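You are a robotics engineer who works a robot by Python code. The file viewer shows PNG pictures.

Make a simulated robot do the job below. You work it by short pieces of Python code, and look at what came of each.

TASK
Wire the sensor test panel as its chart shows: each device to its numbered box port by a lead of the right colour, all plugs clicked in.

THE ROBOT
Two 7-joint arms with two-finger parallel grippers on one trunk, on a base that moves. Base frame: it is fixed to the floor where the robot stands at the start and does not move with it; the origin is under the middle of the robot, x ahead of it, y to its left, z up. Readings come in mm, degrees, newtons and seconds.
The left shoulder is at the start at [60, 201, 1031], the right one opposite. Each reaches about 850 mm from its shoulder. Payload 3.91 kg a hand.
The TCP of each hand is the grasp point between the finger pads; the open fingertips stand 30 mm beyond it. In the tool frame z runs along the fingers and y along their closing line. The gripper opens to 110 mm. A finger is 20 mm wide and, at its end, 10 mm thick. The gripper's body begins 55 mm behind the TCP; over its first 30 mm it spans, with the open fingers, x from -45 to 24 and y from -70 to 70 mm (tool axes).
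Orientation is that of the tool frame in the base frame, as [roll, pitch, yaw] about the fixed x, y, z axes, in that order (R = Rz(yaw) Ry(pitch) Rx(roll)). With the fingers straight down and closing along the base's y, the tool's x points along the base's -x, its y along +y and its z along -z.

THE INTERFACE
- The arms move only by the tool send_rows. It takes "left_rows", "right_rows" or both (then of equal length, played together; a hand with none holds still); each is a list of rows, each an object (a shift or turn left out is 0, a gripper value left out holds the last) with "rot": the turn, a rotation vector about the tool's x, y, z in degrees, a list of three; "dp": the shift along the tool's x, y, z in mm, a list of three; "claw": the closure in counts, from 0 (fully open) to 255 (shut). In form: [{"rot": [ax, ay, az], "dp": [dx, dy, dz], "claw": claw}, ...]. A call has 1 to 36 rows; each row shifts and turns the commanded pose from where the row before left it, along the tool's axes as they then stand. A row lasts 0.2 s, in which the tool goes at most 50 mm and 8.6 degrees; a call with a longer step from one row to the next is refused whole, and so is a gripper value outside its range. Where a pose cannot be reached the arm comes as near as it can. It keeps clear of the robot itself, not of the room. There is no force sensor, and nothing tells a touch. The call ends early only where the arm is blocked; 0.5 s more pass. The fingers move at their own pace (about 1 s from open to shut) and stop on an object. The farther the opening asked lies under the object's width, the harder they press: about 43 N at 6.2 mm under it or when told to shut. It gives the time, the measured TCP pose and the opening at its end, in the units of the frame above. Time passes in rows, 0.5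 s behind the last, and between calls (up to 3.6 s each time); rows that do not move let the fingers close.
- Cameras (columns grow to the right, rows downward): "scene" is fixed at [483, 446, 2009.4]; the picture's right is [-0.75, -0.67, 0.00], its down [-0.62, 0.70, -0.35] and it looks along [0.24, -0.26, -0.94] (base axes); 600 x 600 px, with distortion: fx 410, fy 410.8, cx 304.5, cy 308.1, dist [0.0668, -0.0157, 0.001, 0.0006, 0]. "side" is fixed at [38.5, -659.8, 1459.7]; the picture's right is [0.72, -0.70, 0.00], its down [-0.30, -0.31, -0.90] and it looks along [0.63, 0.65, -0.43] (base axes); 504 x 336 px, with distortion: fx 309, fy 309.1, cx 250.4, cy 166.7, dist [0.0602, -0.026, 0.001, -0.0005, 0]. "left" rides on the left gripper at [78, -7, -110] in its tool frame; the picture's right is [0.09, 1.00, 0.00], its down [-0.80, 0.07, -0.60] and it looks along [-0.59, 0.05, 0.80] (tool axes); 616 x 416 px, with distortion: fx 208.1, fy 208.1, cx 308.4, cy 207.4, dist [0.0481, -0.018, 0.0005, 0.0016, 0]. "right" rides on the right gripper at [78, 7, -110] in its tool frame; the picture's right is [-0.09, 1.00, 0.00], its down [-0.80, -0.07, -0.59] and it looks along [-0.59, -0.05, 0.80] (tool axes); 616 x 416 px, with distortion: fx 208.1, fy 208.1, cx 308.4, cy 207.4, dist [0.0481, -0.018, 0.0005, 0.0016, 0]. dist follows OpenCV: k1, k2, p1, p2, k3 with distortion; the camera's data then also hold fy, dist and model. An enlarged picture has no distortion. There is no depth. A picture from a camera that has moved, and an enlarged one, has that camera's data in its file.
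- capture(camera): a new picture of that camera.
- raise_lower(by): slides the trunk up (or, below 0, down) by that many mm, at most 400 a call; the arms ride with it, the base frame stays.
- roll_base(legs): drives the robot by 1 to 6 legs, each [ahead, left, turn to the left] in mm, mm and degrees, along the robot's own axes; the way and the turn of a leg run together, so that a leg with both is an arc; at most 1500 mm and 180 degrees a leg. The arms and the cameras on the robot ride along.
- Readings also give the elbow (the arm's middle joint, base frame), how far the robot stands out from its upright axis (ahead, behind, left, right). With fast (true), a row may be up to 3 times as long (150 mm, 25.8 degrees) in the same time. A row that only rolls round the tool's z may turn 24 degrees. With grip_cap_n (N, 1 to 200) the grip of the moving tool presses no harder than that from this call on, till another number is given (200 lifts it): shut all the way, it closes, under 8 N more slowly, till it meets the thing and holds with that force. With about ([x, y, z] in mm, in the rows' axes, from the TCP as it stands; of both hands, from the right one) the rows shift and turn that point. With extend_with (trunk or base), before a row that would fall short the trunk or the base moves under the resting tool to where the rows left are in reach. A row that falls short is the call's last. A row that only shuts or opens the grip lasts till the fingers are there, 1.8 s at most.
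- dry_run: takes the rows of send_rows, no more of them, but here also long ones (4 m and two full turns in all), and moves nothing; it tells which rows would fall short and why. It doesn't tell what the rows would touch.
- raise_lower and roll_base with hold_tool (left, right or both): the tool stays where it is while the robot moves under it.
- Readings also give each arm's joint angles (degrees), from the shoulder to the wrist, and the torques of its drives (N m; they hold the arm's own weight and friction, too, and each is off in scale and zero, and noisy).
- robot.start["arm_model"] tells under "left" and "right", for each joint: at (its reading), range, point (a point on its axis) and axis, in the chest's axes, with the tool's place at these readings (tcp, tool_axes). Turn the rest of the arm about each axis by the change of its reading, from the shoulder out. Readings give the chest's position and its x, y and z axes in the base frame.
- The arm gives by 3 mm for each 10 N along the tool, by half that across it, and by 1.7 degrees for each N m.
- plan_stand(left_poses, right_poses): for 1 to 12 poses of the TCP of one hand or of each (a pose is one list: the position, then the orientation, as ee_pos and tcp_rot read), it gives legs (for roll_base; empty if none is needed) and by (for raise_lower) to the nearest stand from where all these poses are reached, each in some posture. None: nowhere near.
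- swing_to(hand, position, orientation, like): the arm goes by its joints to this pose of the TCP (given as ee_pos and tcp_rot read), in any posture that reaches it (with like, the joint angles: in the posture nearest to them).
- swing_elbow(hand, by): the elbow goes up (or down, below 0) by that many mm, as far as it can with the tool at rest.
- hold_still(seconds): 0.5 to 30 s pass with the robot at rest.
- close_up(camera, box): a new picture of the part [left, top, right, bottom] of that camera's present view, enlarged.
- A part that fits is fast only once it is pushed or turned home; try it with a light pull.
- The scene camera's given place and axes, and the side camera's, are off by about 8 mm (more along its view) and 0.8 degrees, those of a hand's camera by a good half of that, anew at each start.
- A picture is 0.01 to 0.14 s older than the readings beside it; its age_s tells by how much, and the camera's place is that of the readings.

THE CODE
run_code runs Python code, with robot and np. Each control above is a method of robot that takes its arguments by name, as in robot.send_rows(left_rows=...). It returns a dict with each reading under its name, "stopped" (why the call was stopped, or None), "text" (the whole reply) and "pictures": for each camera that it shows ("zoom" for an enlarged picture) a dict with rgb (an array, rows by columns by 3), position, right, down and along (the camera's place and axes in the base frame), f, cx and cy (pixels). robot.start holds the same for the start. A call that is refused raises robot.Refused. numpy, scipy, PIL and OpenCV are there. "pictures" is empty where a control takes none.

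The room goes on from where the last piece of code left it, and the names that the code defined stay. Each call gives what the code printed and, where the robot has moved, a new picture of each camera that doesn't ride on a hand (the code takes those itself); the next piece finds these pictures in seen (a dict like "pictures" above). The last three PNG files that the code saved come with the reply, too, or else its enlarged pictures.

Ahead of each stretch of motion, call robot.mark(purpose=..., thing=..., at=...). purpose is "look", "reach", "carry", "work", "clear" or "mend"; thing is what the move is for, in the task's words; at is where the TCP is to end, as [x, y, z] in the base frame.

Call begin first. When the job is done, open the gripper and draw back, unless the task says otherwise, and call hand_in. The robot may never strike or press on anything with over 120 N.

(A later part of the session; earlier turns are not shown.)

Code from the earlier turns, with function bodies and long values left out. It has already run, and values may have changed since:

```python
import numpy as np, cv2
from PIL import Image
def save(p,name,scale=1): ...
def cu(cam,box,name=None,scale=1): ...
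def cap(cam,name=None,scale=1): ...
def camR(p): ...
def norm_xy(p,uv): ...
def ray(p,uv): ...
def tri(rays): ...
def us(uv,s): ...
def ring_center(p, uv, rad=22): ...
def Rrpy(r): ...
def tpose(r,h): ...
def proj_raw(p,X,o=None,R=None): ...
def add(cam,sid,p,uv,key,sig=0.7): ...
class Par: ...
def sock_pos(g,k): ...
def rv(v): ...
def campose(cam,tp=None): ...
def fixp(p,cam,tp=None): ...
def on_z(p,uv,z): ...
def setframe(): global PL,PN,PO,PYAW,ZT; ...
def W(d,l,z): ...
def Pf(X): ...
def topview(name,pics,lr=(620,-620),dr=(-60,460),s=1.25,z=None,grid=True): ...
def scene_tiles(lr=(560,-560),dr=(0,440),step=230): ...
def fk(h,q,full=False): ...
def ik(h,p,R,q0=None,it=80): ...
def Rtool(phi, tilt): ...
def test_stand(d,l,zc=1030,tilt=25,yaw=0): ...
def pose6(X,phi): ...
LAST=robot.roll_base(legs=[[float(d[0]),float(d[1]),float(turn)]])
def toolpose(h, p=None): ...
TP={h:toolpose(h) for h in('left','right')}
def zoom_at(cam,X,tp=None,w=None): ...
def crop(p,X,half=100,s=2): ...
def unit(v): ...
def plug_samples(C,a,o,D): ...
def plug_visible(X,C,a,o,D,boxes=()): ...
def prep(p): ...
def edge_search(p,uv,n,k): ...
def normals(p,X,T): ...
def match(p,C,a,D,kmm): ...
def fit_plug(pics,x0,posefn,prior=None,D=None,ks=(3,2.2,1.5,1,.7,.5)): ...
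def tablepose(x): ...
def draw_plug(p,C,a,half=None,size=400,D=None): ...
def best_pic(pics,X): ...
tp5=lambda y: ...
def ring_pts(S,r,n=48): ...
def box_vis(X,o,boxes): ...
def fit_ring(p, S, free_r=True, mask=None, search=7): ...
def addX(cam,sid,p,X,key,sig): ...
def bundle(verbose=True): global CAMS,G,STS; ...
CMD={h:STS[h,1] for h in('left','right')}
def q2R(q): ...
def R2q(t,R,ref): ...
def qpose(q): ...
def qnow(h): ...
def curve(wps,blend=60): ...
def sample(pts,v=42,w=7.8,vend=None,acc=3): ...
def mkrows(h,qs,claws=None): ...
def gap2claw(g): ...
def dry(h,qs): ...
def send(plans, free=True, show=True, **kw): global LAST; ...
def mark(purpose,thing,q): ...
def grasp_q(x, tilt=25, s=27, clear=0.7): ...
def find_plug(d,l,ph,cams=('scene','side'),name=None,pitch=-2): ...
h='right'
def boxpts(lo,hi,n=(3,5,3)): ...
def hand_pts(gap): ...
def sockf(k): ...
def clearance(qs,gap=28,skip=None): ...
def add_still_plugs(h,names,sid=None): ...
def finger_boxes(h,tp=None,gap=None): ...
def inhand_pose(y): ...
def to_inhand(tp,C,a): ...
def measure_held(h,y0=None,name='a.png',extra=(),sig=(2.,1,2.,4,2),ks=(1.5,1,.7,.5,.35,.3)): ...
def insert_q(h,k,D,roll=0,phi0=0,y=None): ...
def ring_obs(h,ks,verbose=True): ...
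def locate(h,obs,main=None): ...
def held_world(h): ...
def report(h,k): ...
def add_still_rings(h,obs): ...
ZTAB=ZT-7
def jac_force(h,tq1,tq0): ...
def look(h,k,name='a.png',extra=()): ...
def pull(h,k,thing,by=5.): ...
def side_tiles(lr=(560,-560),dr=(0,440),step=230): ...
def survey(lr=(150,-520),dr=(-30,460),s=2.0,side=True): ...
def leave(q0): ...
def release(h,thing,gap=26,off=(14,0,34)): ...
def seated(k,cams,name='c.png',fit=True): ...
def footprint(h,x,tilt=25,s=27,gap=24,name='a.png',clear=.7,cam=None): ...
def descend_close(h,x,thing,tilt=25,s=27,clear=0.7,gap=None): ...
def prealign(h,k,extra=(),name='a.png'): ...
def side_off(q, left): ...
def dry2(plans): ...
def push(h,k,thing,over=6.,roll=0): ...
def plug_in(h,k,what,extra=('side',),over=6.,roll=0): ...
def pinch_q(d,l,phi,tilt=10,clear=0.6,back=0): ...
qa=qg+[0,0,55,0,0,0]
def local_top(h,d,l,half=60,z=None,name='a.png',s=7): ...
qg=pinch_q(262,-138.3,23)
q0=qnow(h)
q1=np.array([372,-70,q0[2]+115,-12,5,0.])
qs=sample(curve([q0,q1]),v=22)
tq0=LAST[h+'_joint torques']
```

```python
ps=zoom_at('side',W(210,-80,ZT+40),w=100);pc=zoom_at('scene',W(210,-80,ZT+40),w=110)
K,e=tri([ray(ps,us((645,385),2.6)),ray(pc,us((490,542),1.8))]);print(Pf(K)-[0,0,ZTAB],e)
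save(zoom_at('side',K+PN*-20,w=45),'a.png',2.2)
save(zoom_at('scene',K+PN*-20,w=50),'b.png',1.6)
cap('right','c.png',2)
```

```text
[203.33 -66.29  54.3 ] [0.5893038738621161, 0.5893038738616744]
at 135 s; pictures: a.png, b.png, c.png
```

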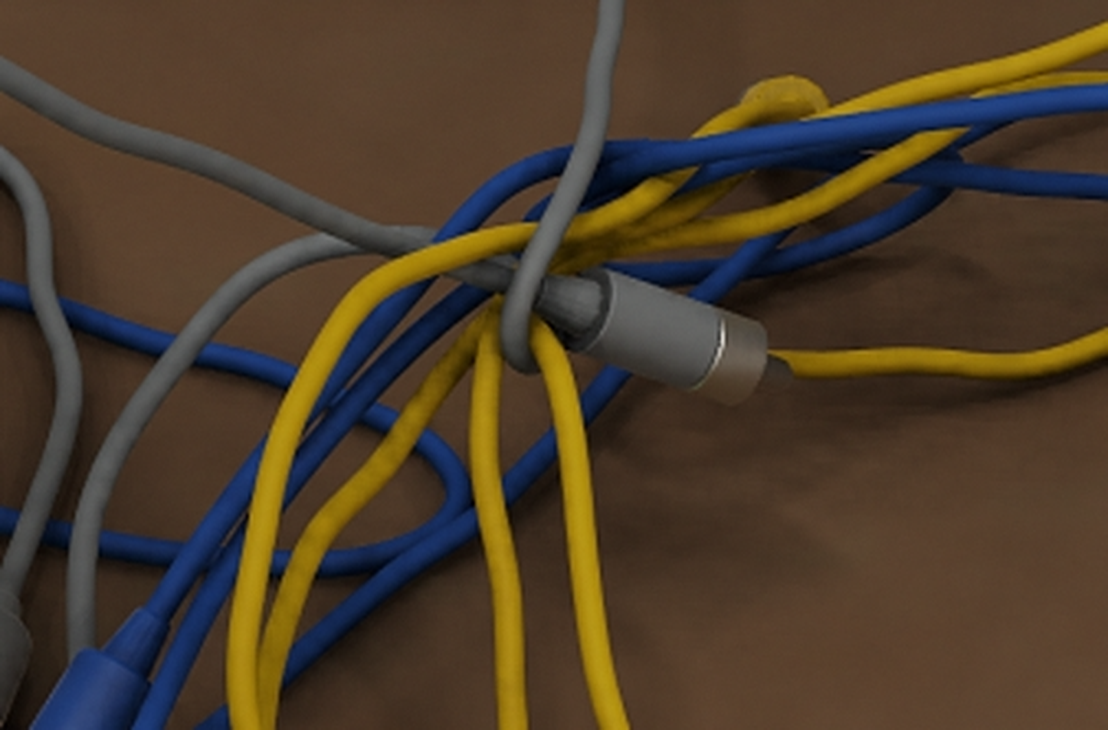

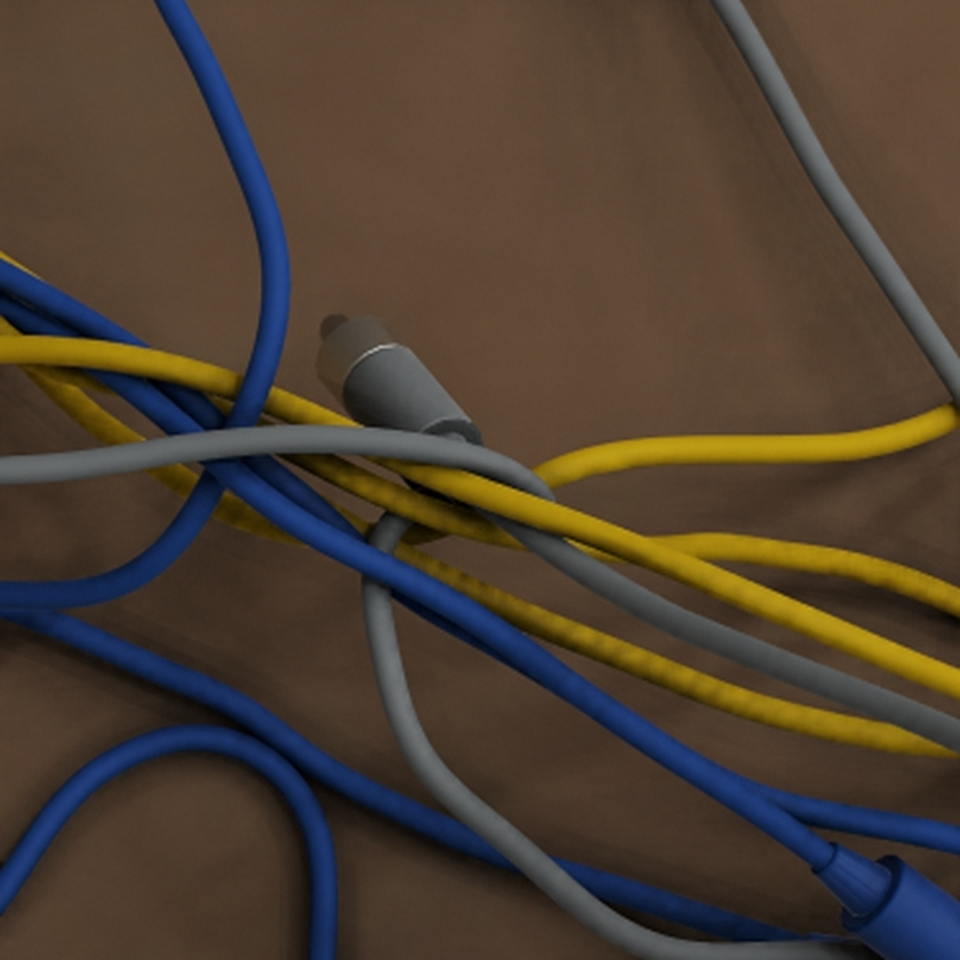

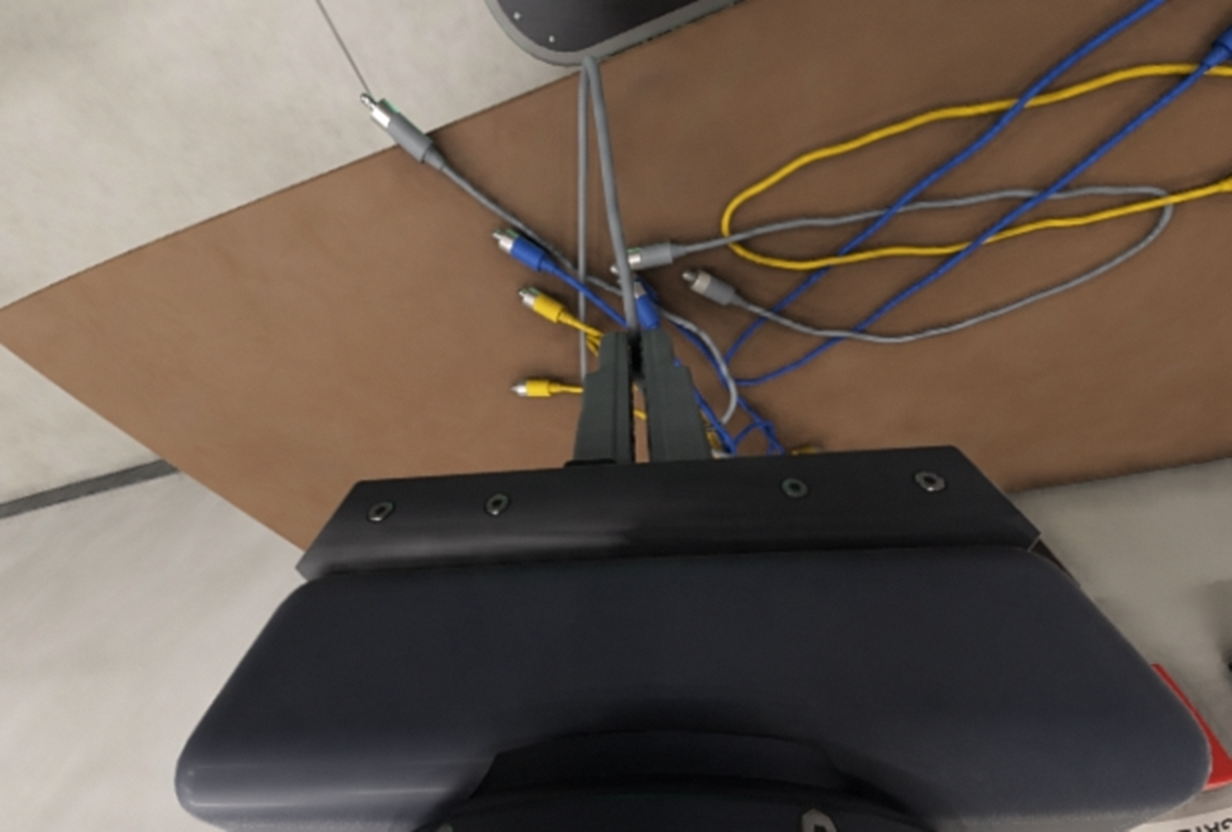

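```python
q0=qnow(h);q1=np.array([262,62,ZTAB+215,-58,-15,0.])
qs=sample(curve([q0,np.array([335,5,ZTAB+195,-32,-3,0.]),q1],blend=60),v=24);print(len(qs),dry(h,qs),clearance(qs,5))
mark('work','draw the second grey lead out of the heap',q1)
send({h:(qs,None)});print(LAST[h+'_joint torques'])
save(zoom_at('side',W(200,-30,ZT+50),w=110),'a.png',2.6)
cap('right','b.png',2)
```

```text
10 every row is in reach {'fing-panel': (231.8, 9), 'fing-table': (163.9, 0), 'dome': (283.9, 9), 'plugs': (231.4, 9), 'body-panel': (174.8, 9), 'body-table': (247.5, 0)}
right t 137.3 rows 10 q [ 262.    62.  1013.9  -58.   -15.     0. ] err [-0.3  0.8 -0.   0.   0.  -0.2] gap 3.7 J [-69  51 -60  86  39  78  63]
[-6.51, -17.66, -3.3, -4.83, 0.47, 0.08, 0.01]
at 139 s; pictures: scene, side, a.png, b.png
```

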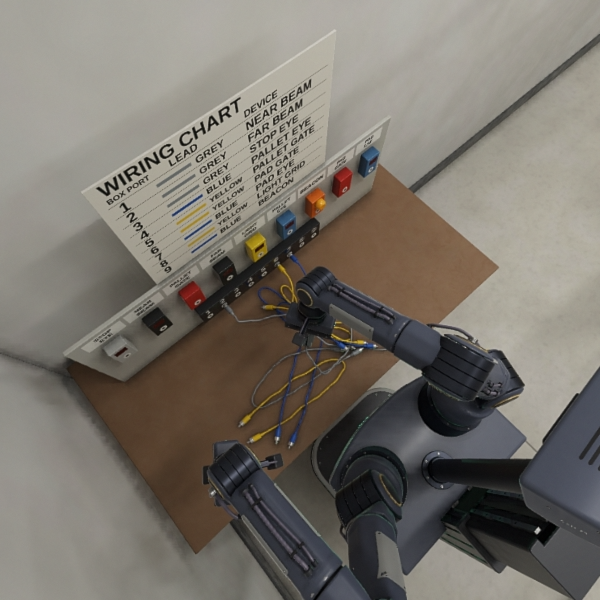

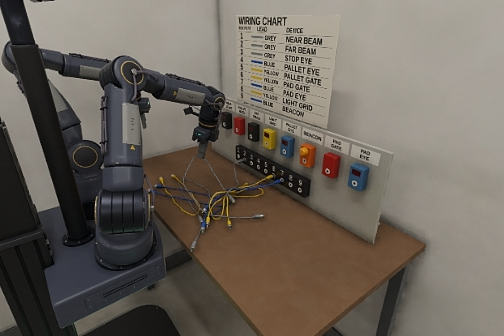

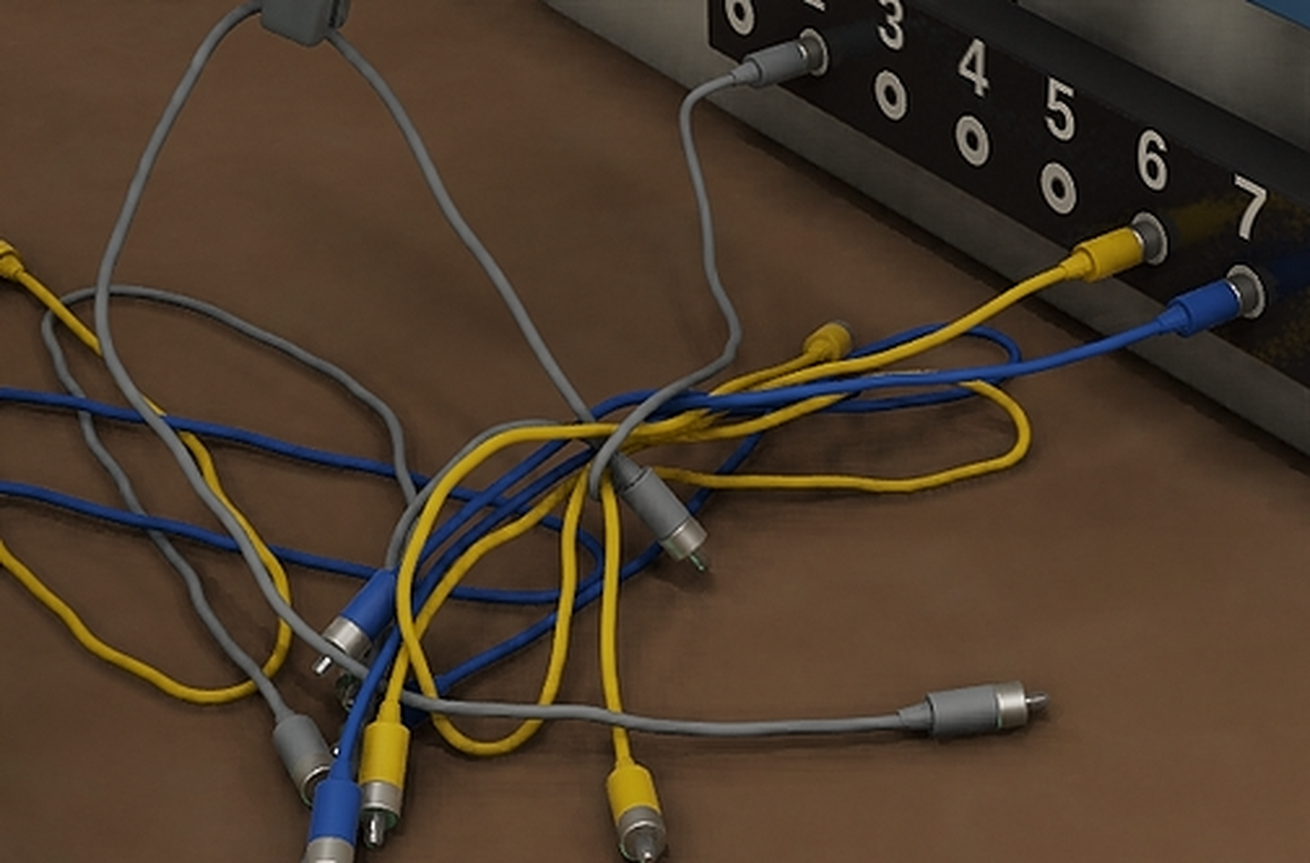

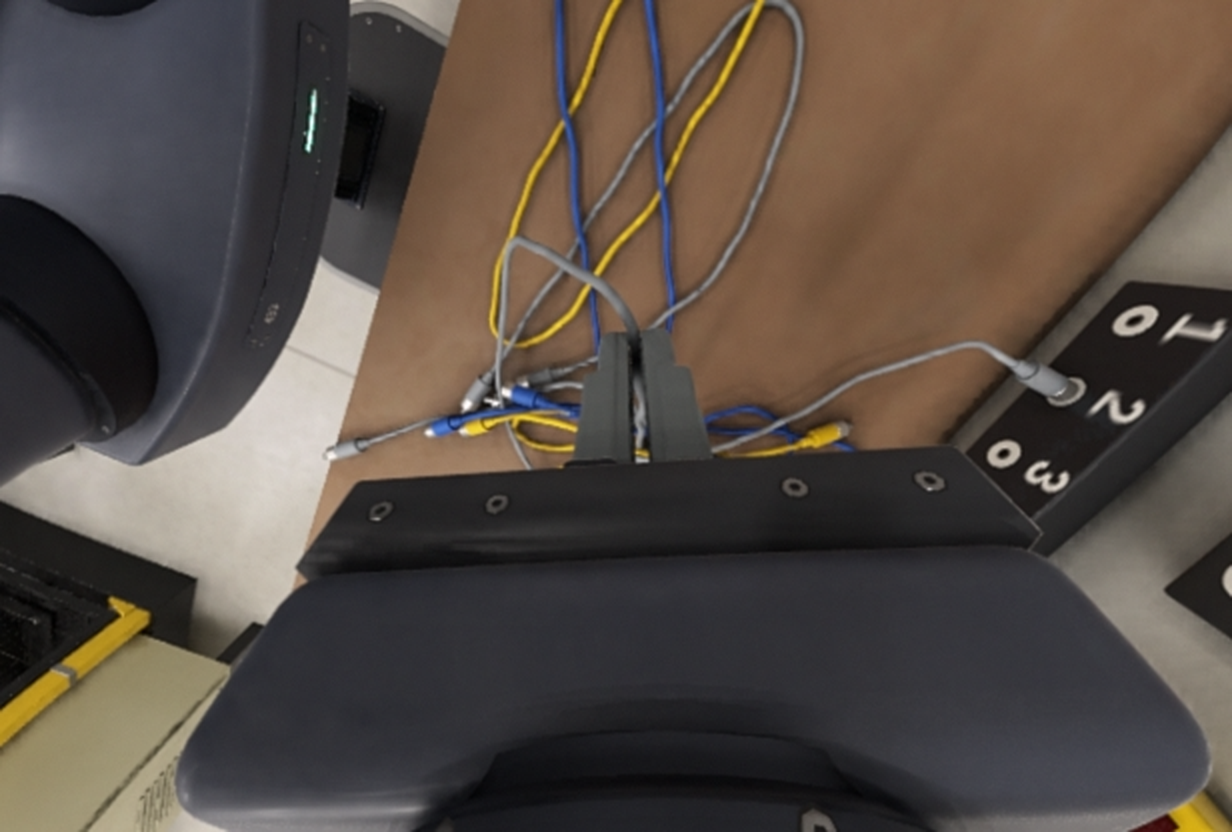

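```python
ps=zoom_at('side',W(200,-30,ZT+50),w=110)
o,d=ray(ps,us((620,460),2.6));tcp=TP['right'][0]+TP['right'][1]@[0,0,25]
for z in(40,60,80,100):
    X=o+d*(ZTAB+z-o[2])/d[2];print(z,Pf(X)[:2],np.linalg.norm(X-tcp))
K=o+d*(ZTAB+65-o[2])/d[2]
save(zoom_at('side',K,w=45),'a.png',2.2)
save(zoom_at('right',K,TP['right'],w=140),'b.png',2)
save(zoom_at('left',K,TP['left'],w=140),'c.png',2)
```

```text
40 [202.61 -14.86] 183.12108925577778
60 [220.89 -43.16] 177.27993137349662
80 [239.16 -71.45] 179.97853315552672
100 [257.44 -99.75] 190.85499290637532
at 140 s; pictures: a.png, b.png, c.png
```

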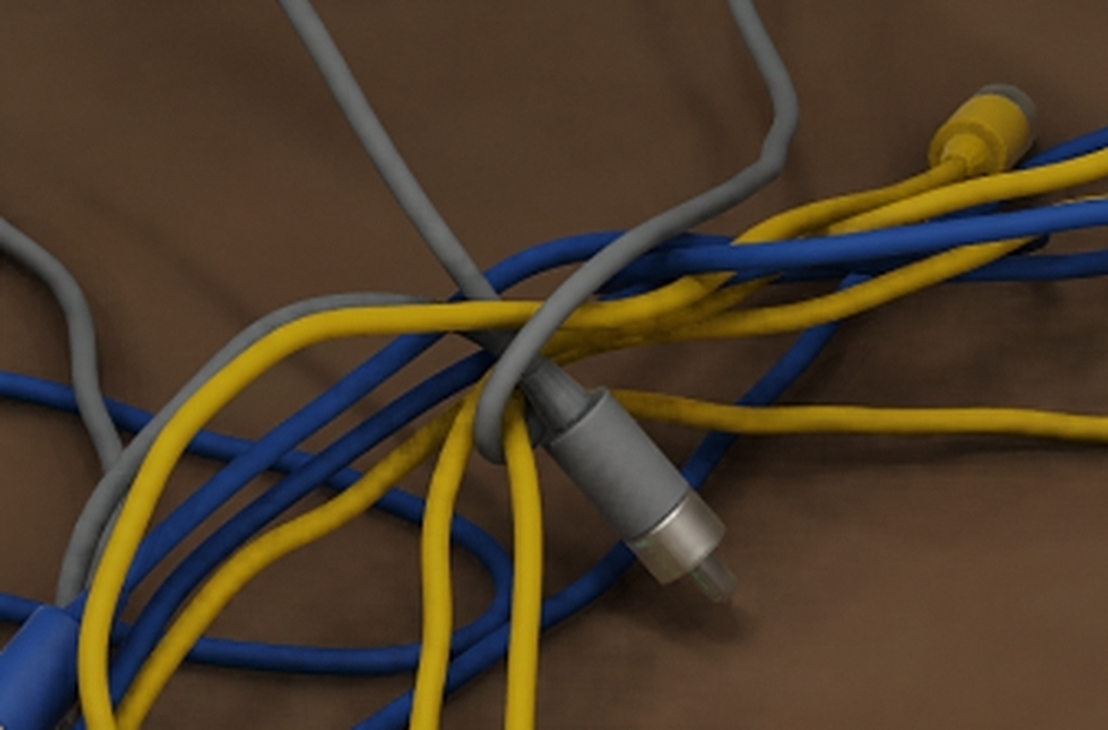

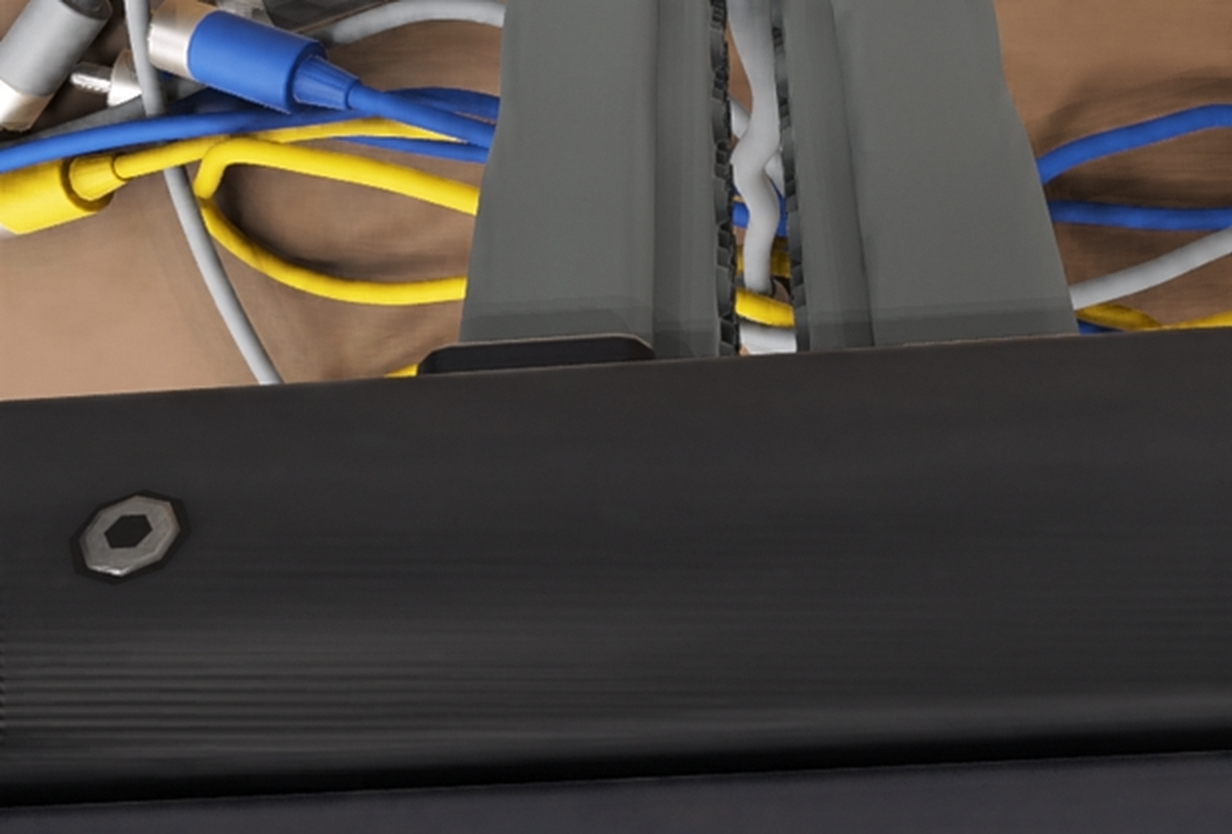

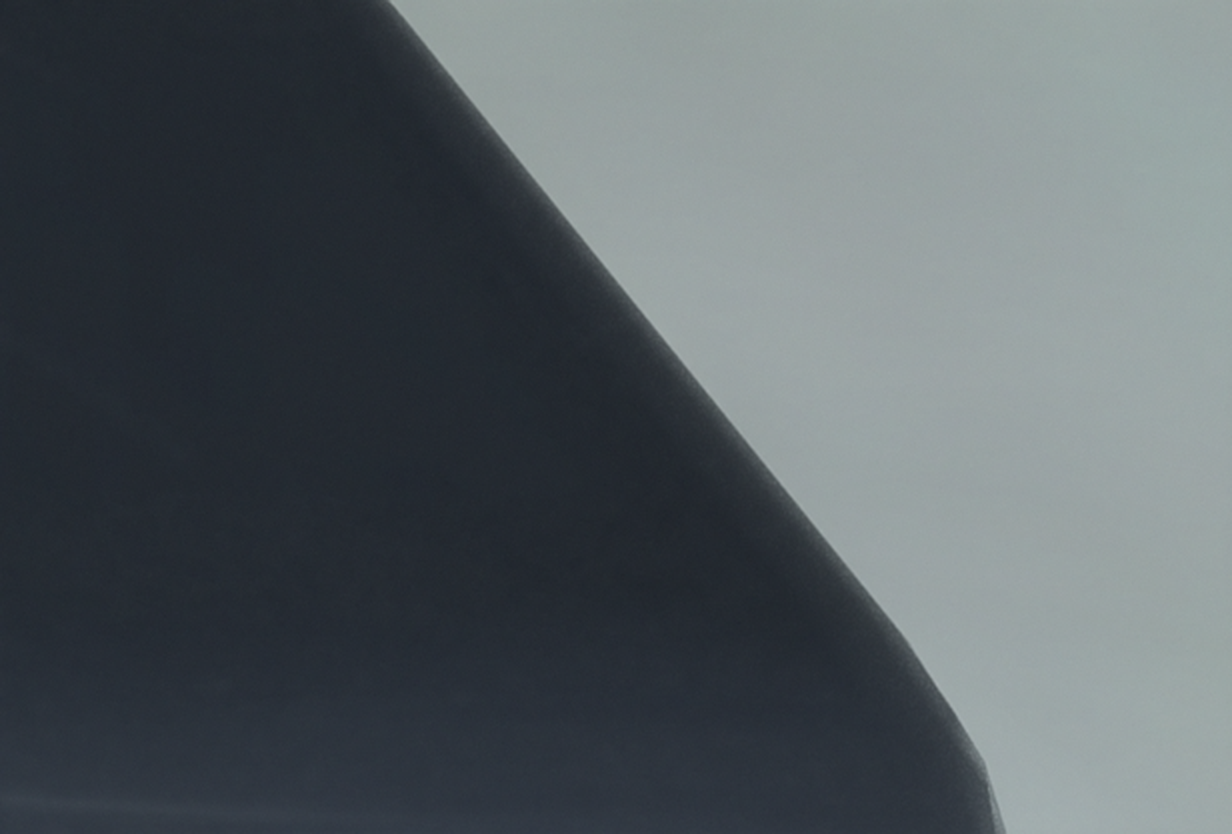

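```python
q0=qnow(h);q1=np.array([338,-85,ZTAB+150,14,0,0.])
qs=sample(curve([q0,np.array([318,-10,ZTAB+185,-20,-6,0.]),q1],blend=60),v=26)
ql=qnow('left');q2=np.array([150,10,ZTAB+185,5,-15,0.])
qsl=sample(curve([ql,np.array([230,230,ZTAB+240,25,0,0.]),q2],blend=120),v=34,acc=4)
print(len(qs),len(qsl),dry2({'right':qs,'left':qsl}),clearance(qsl,45))
```

```text
12 17 every row is in reach {'fing-panel': (120.8, 16), 'fing-table': (153.4, 16), 'dome': (160.7, 16), 'plugs': (115.7, 16), 'body-panel': (38.7, 16), 'body-table': (231.7, 16)}
at 140 s; pictures: scene, side
```

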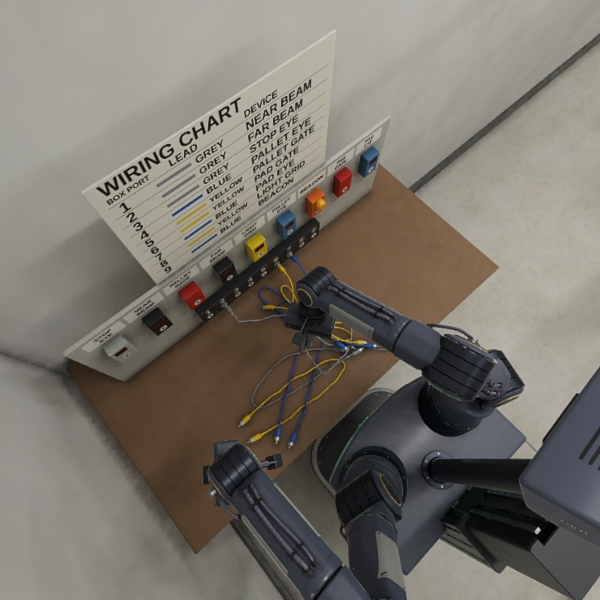

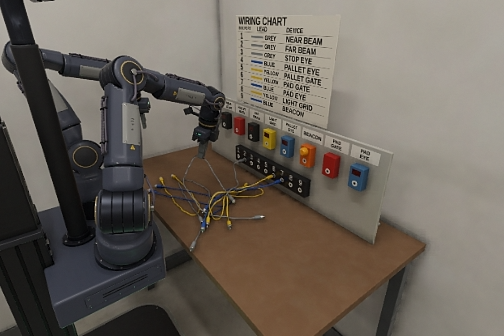

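```python
mark('mend','hold the heap so the snagged grey plug can come out',q2)
send({'right':(qs,None),'left':(qsl,[gap2claw(44)]+[None]*(len(qsl)-1))})
save(zoom_at('side',W(200,-50,ZT+40),w=100),'a.png',2.6)
cap('left','b.png',2)
save(zoom_at('left',W(190,-40,ZT+35),TP['left'],w=230),'c.png',2)
```

```text
right t 144.5 rows 17 q [338.  -85.  948.9  14.   -0.    0. ] err [-1.1  0.1  0.8 -0.2  0.1  0.1] gap 3.7 J [-72  30 -57 120   8  49  -1]
left t 144.5 rows 17 q [150.   10.  983.9   5.  -15.    0. ] err [ 0.6 -1.3  0.4 -0.   0.   0. ] gap 44.5 J [-24  57   2  54 -12  91  35]
at 145 s; pictures: scene, side, a.png, b.png, c.png
```

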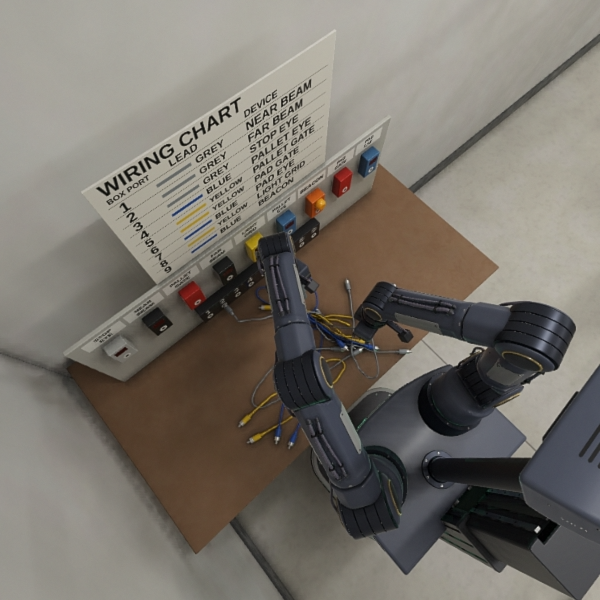

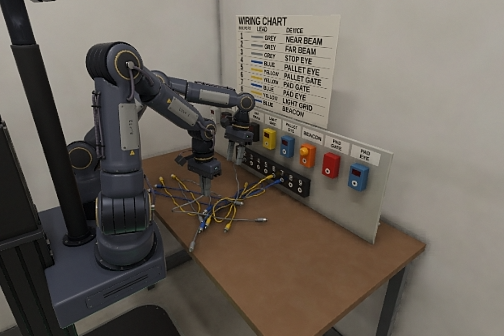

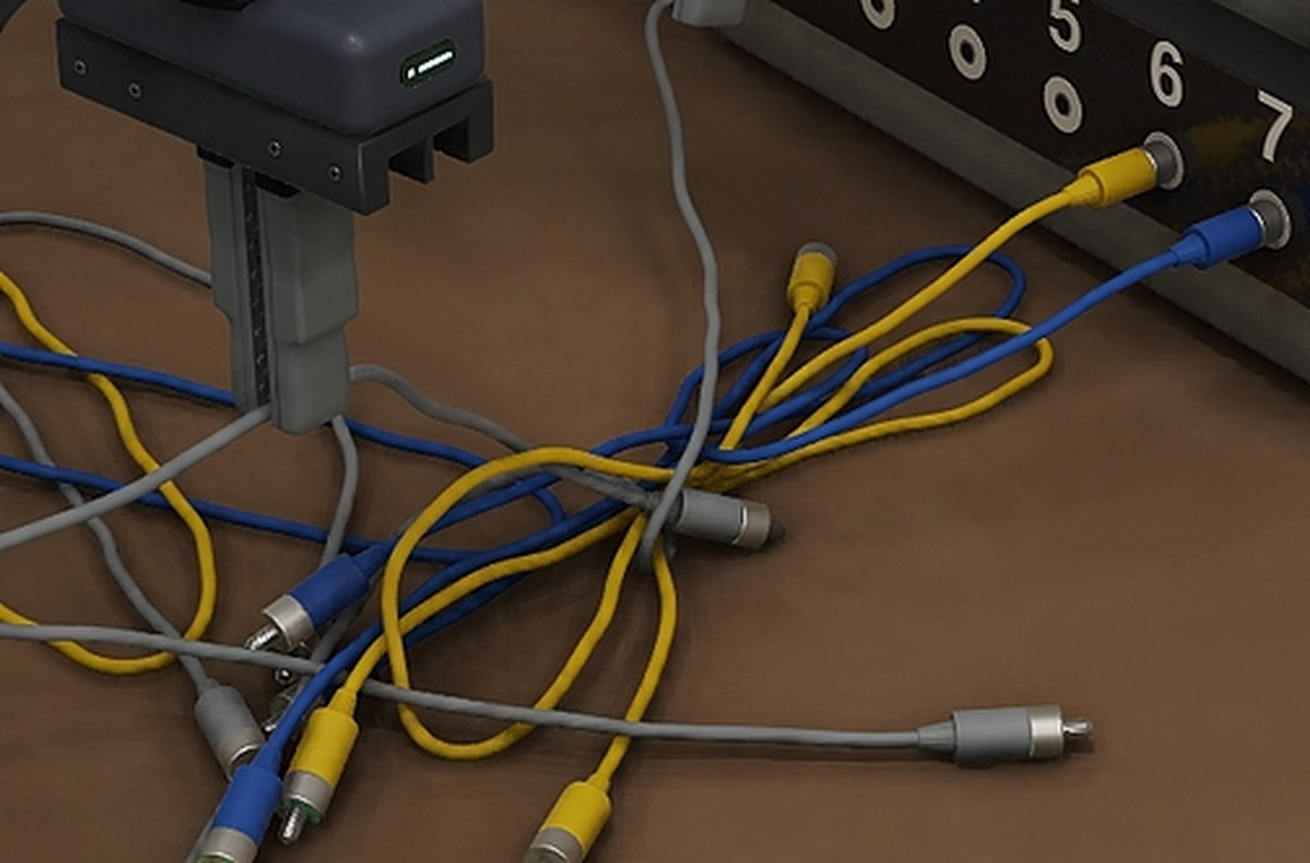

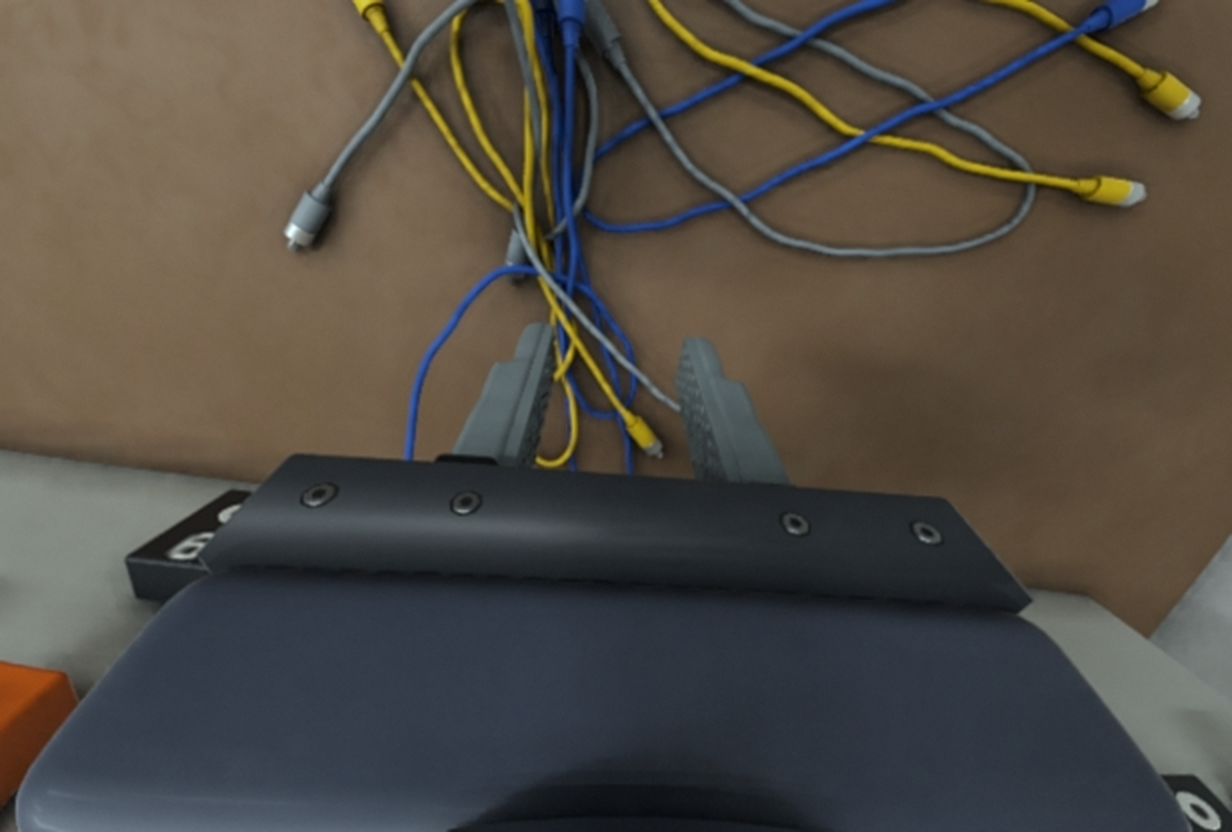

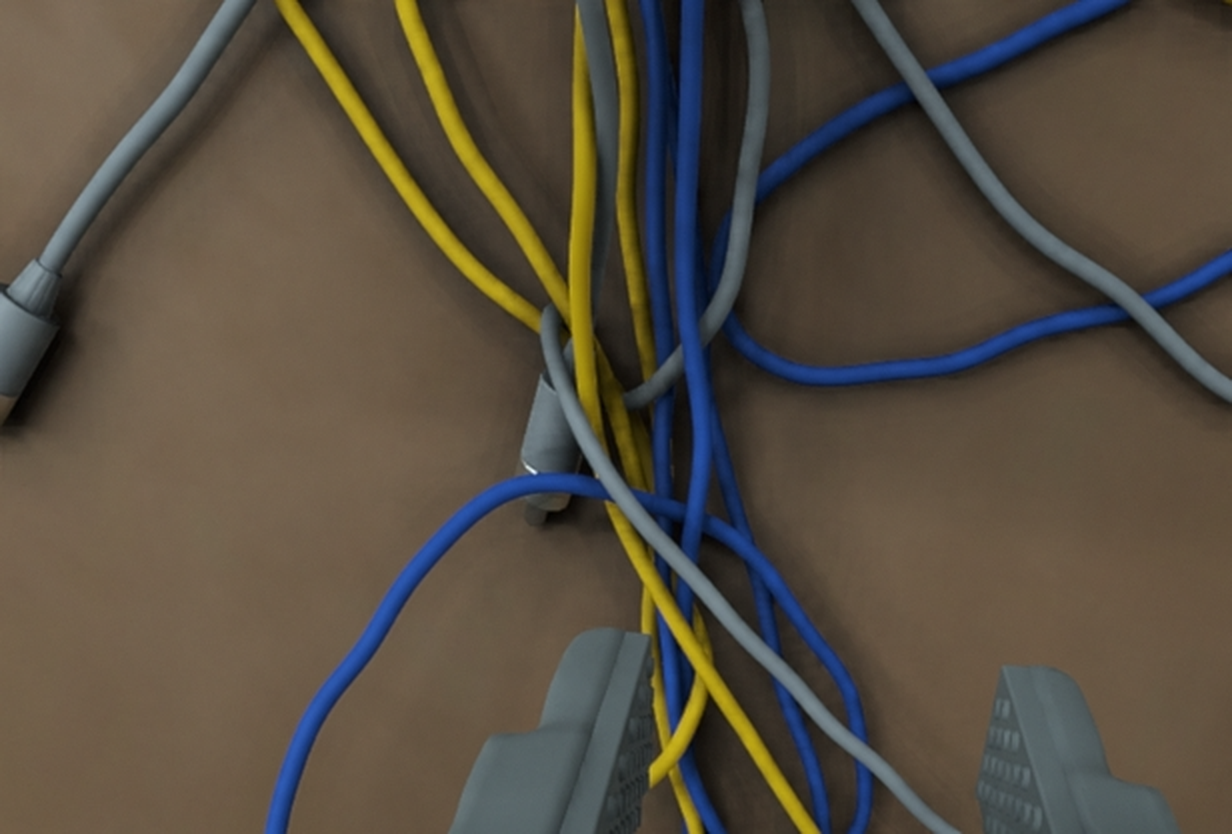

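```python
ps=zoom_at('side',W(200,-50,ZT+40),w=100);pl=zoom_at('left',W(190,-40,ZT+35),TP['left'],w=230)
def t2(a,b):
    X,e=tri([ray(pl,us(a,2)),ray(ps,us(b,2.6))]);return np.round(Pf(X)-[0,0,ZTAB],1),round(e[0],1)
print('plug',t2((550,430),(715,520)))
def trace(a,poly):
    poly=np.array(poly,float);pts=np.vstack([np.linspace(poly[i],poly[i+1],25) for i in range(len(poly)-1)])
    r=[tri([ray(pl,us(a,2)),ray(ps,us(b,2.6))]) for b in pts];i=int(np.argmin([x[1][0] for x in r]));return np.round(Pf(r[i][0])-[0,0,ZTAB],1),round(r[i][1][0],2),pts[i].round()
g1b=[(650,545),(668,500),(695,455),(708,400),(713,300),(700,230),(680,190)]
for a in[(565,400),(612,490),(690,570),(740,635),(800,695)]: print('G1b',a,trace(a,g1b))
y2b=[(560,455),(620,465),(690,475),(722,455),(745,420),(775,370),(805,315)]
for a in[(583,350),(612,505),(650,570),(700,650),(750,740)]: print('Y2b',a,trace(a,y2b))
b1b=[(440,520),(560,470),(620,443),(700,430),(770,420),(830,385)]
for a in[(690,330),(700,480),(688,590),(683,680)]: print('B1b',a,trace(a,b1b))
b2b=[(690,450),(730,457),(800,442),(870,412),(960,378),(1040,330)]
for a in[(640,497),(540,483),(470,515),(400,590)]: print('B2b',a,trace(a,b2b))
```

```text
plug (array([183.1, -58.2,  13.5]), 0.1)
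G1b (565, 400) (array([190.5, -52.4,  29.1]), 0.04, array([683., 476.]))
G1b (612, 490) (array([173.6, -39.1,  34.9]), 0.05, array([703., 423.]))
G1b (690, 570) (array([158.3, -19.8,  27.5]), 0.0, array([707., 402.]))
G1b (740, 635) (array([146.8,  -5.6,  37. ]), 0.03, array([711., 346.]))
G1b (800, 695) (array([143.5,   8.9,  77.2]), 0.03, array([691., 212.]))
Y2b (583, 350) (array([201.2, -48.7,  33.6]), 0.07, array([646., 469.]))
Y2b (612, 505) (array([169.3, -40.6,  21.7]), 0.06, array([718., 458.]))
Y2b (650, 570) (array([155.6, -30.1,  19.3]), 0.06, array([734., 436.]))
Y2b (700, 650) (array([137.8, -15.3,  16.1]), 0.09, array([752., 408.]))
Y2b (750, 740) (array([116.6,   0.9,  15.6]), 0.13, array([776., 368.]))
B1b (690, 330) (array([209.5, -26.8,  29. ]), 0.14, array([582., 460.]))
B1b (700, 480) (array([178.4, -20.7,  22.7]), 0.24, array([657., 437.]))
B1b (688, 590) (array([152. , -20.5,  16.8]), 0.19, array([726., 426.]))
B1b (683, 680) (array([128.7, -18.8,  12.6]), 0.09, array([782., 413.]))
B2b (640, 497) (array([172.2, -34.2,  21.9]), 0.12, array([698., 451.]))
B2b (540, 483) (array([172.1, -55.9,  31.2]), 0.18, array([739., 455.]))
B2b (470, 515) (array([162.9, -69.4,  38.2]), 0.09, array([791., 444.]))
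B2b (400, 590) (array([145.4, -81.1,  47.3]), 0.1, array([861., 416.]))
at 145 s; pictures: 446_zoom.png, 447_zoom.png
```

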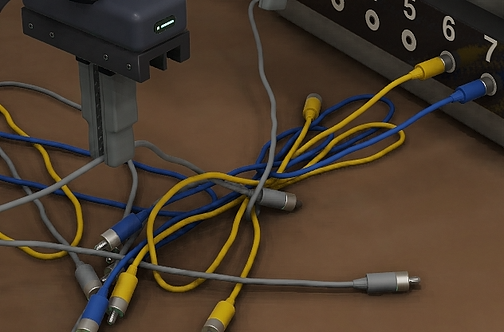

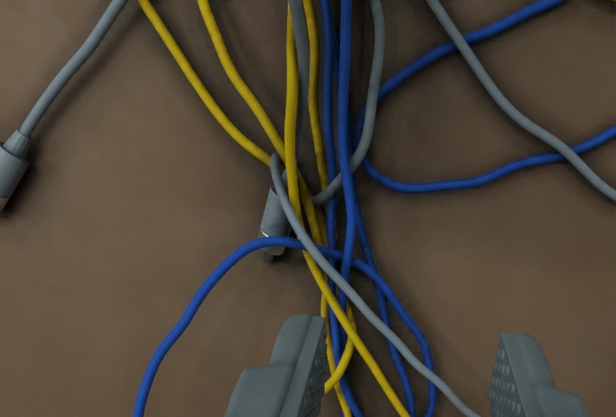

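```python
def tip_q(d,l,z,phi,tilt):
    R=q2R([0,0,0,phi,tilt,0]);return np.r_[Pf(W(d,l,ZTAB+z)-R@[0,0,29.7]),phi,tilt,0]
CMD['left']=TP['left'];q0=qnow('left');qg=tip_q(144,-13,11,40,-8)
qs=list(sample(curve([q0,qg+[0,0,60,0,0,0],qg],blend=25),v=30,acc=2,vend=3));print(len(qs),dry('left',qs),clearance(qs,30))
mark('mend','hold the two cords that lie over the grey plug',qg)
send({'left':(qs+[qg],[gap2claw(30)]+[None]*(len(qs)-1)+[255])},free=False,grip_cap_n=22)
save(zoom_at('side',W(180,-50,ZT+20),w=70),'a.png',2.6)
save(zoom_at('left',W(165,-30,ZT+15),TP['left'],w=230),'b.png',2)
```

```text
8 every row is in reach {'fing-panel': (105.3, 7), 'fing-table': (9.3, 7), 'dome': (151.8, 4), 'plugs': (16.9, 7), 'body-panel': (41.8, 0), 'body-table': (91.4, 7)}
left t 149.1 rows 9 q [140.8 -10.3 839.3  40.   -8.    0. ] err [ 0.5 -0.5  0.2 -0.  -0.  -0. ] gap 5.8 J [-25  64  -6  67  -6  60  66]
at 149 s; pictures: scene, side, a.png, b.png
```

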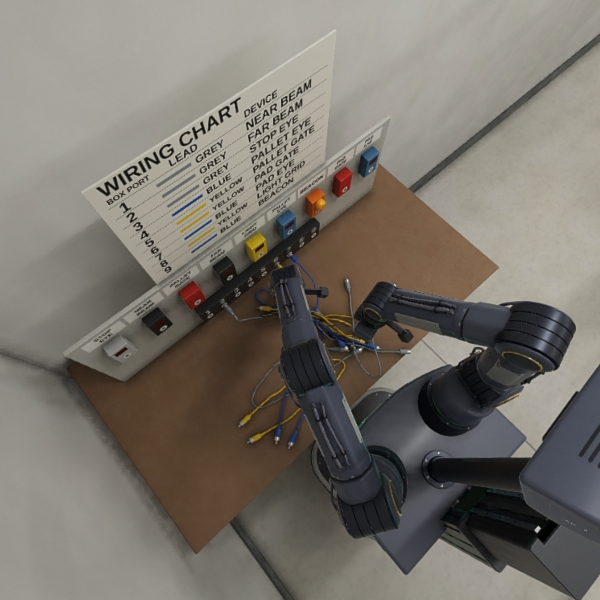

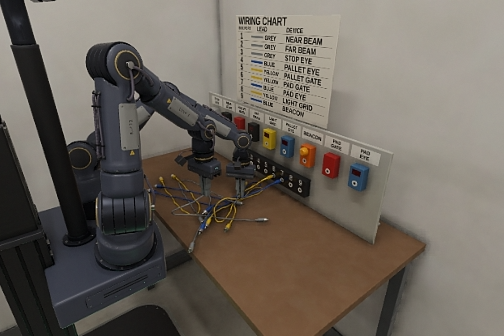

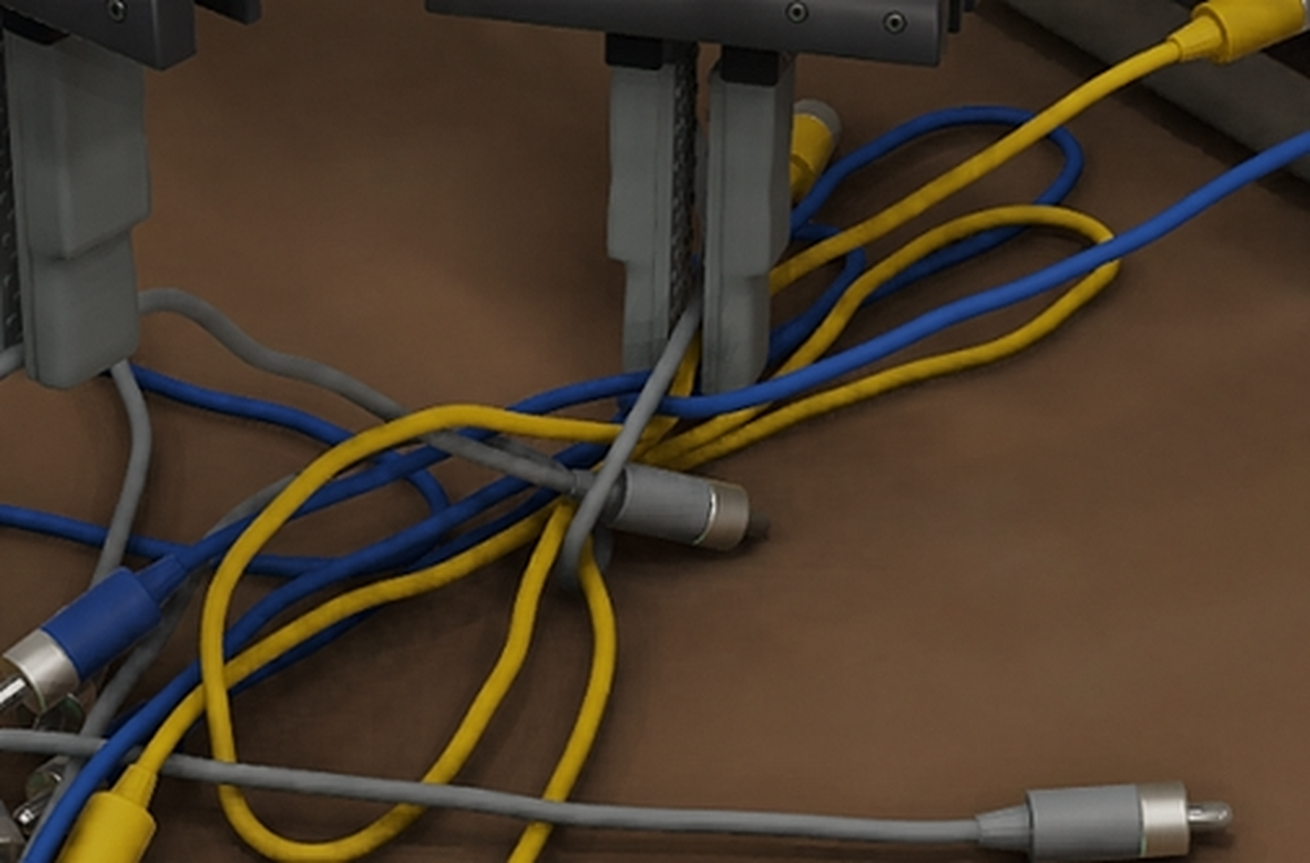

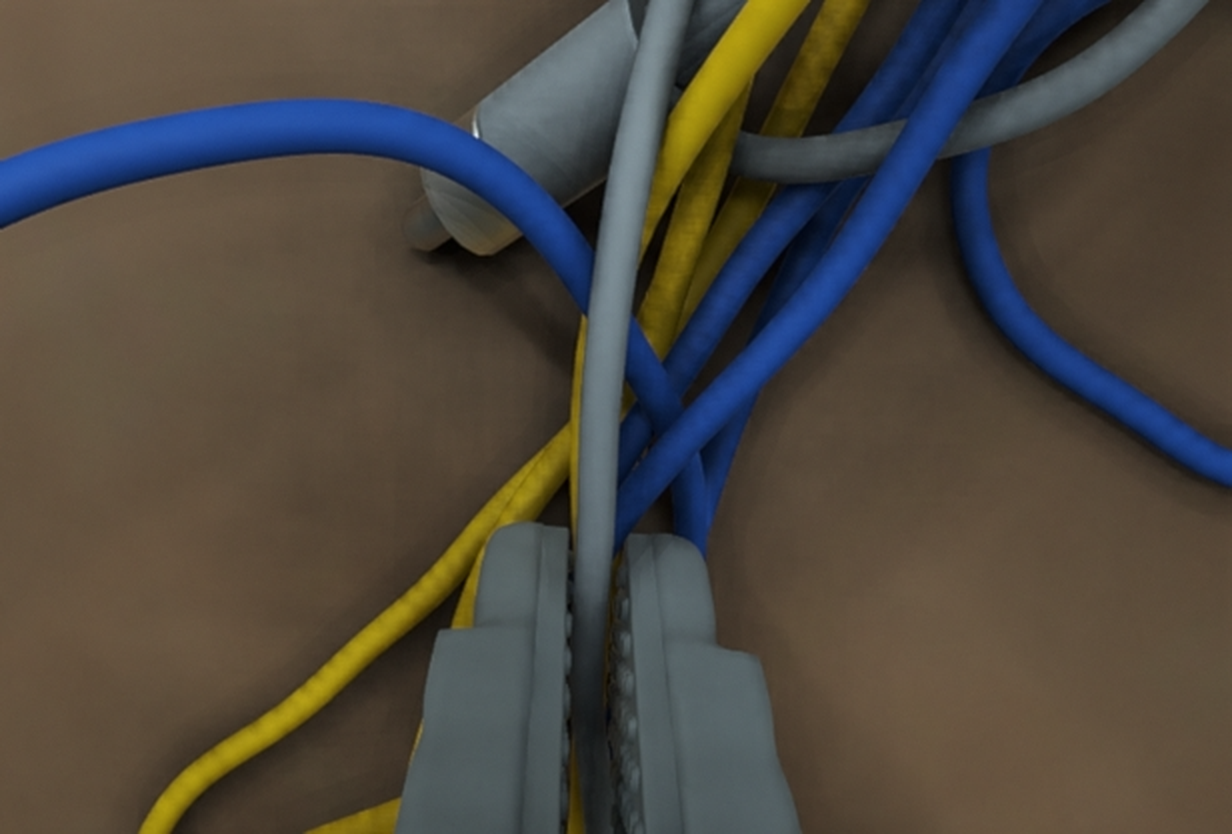

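```python
ql=qnow('left');ql1=ql+[8,-10,32,0,0,0];qsl=sample(curve([ql,ql1]),v=14,acc=2)
q0=qnow('right');q1=np.array([418,-62,ZTAB+128,4,-5,0.]);qs=sample(curve([q0,q1]),v=14,acc=3)
print(len(qsl),len(qs),dry2({'right':qs,'left':qsl}))
mark('mend','draw the grey plug out from under the held cords',q1);tl=LAST['left_joint torques']
send({'right':(qs,None),'left':(qsl,None)});print(LAST['right_joint torques'],tl,LAST['left_joint torques'])
save(zoom_at('side',W(230,-50,ZT+30),w=90),'a.png',2.6)
save(zoom_at('left',W(200,-40,ZT+35),TP['left'],w=300),'b.png',2)
```

```text
4 9 every row is in reach
right t 151.5 rows 9 q [418.  -62.  926.9   4.   -5.    0. ] err [-0.3 -0.9 -0.9  0.3 -0.1 -0.1] gap 3.7 J [-84  31 -58 130  14  47  12]
left t 151.5 rows 9 q [148.8 -20.3 871.3  40.   -8.    0. ] err [ 0.3  0.5  0.1  0.1 -0.   0. ] gap 5.7 J [-27  61  -6  68  -6  63  68]
[-2.8, -7.2, -0.59, -3.14, 0.07, 0.08, -0.03] [-7.0, -18.5, 1.68, -2.9, 0.2, 0.46, 0.03] [-7.54, -19.93, 2.11, -4.09, 0.29, -0.12, 0.01]
at 154 s; pictures: scene, side, a.png, b.png
```

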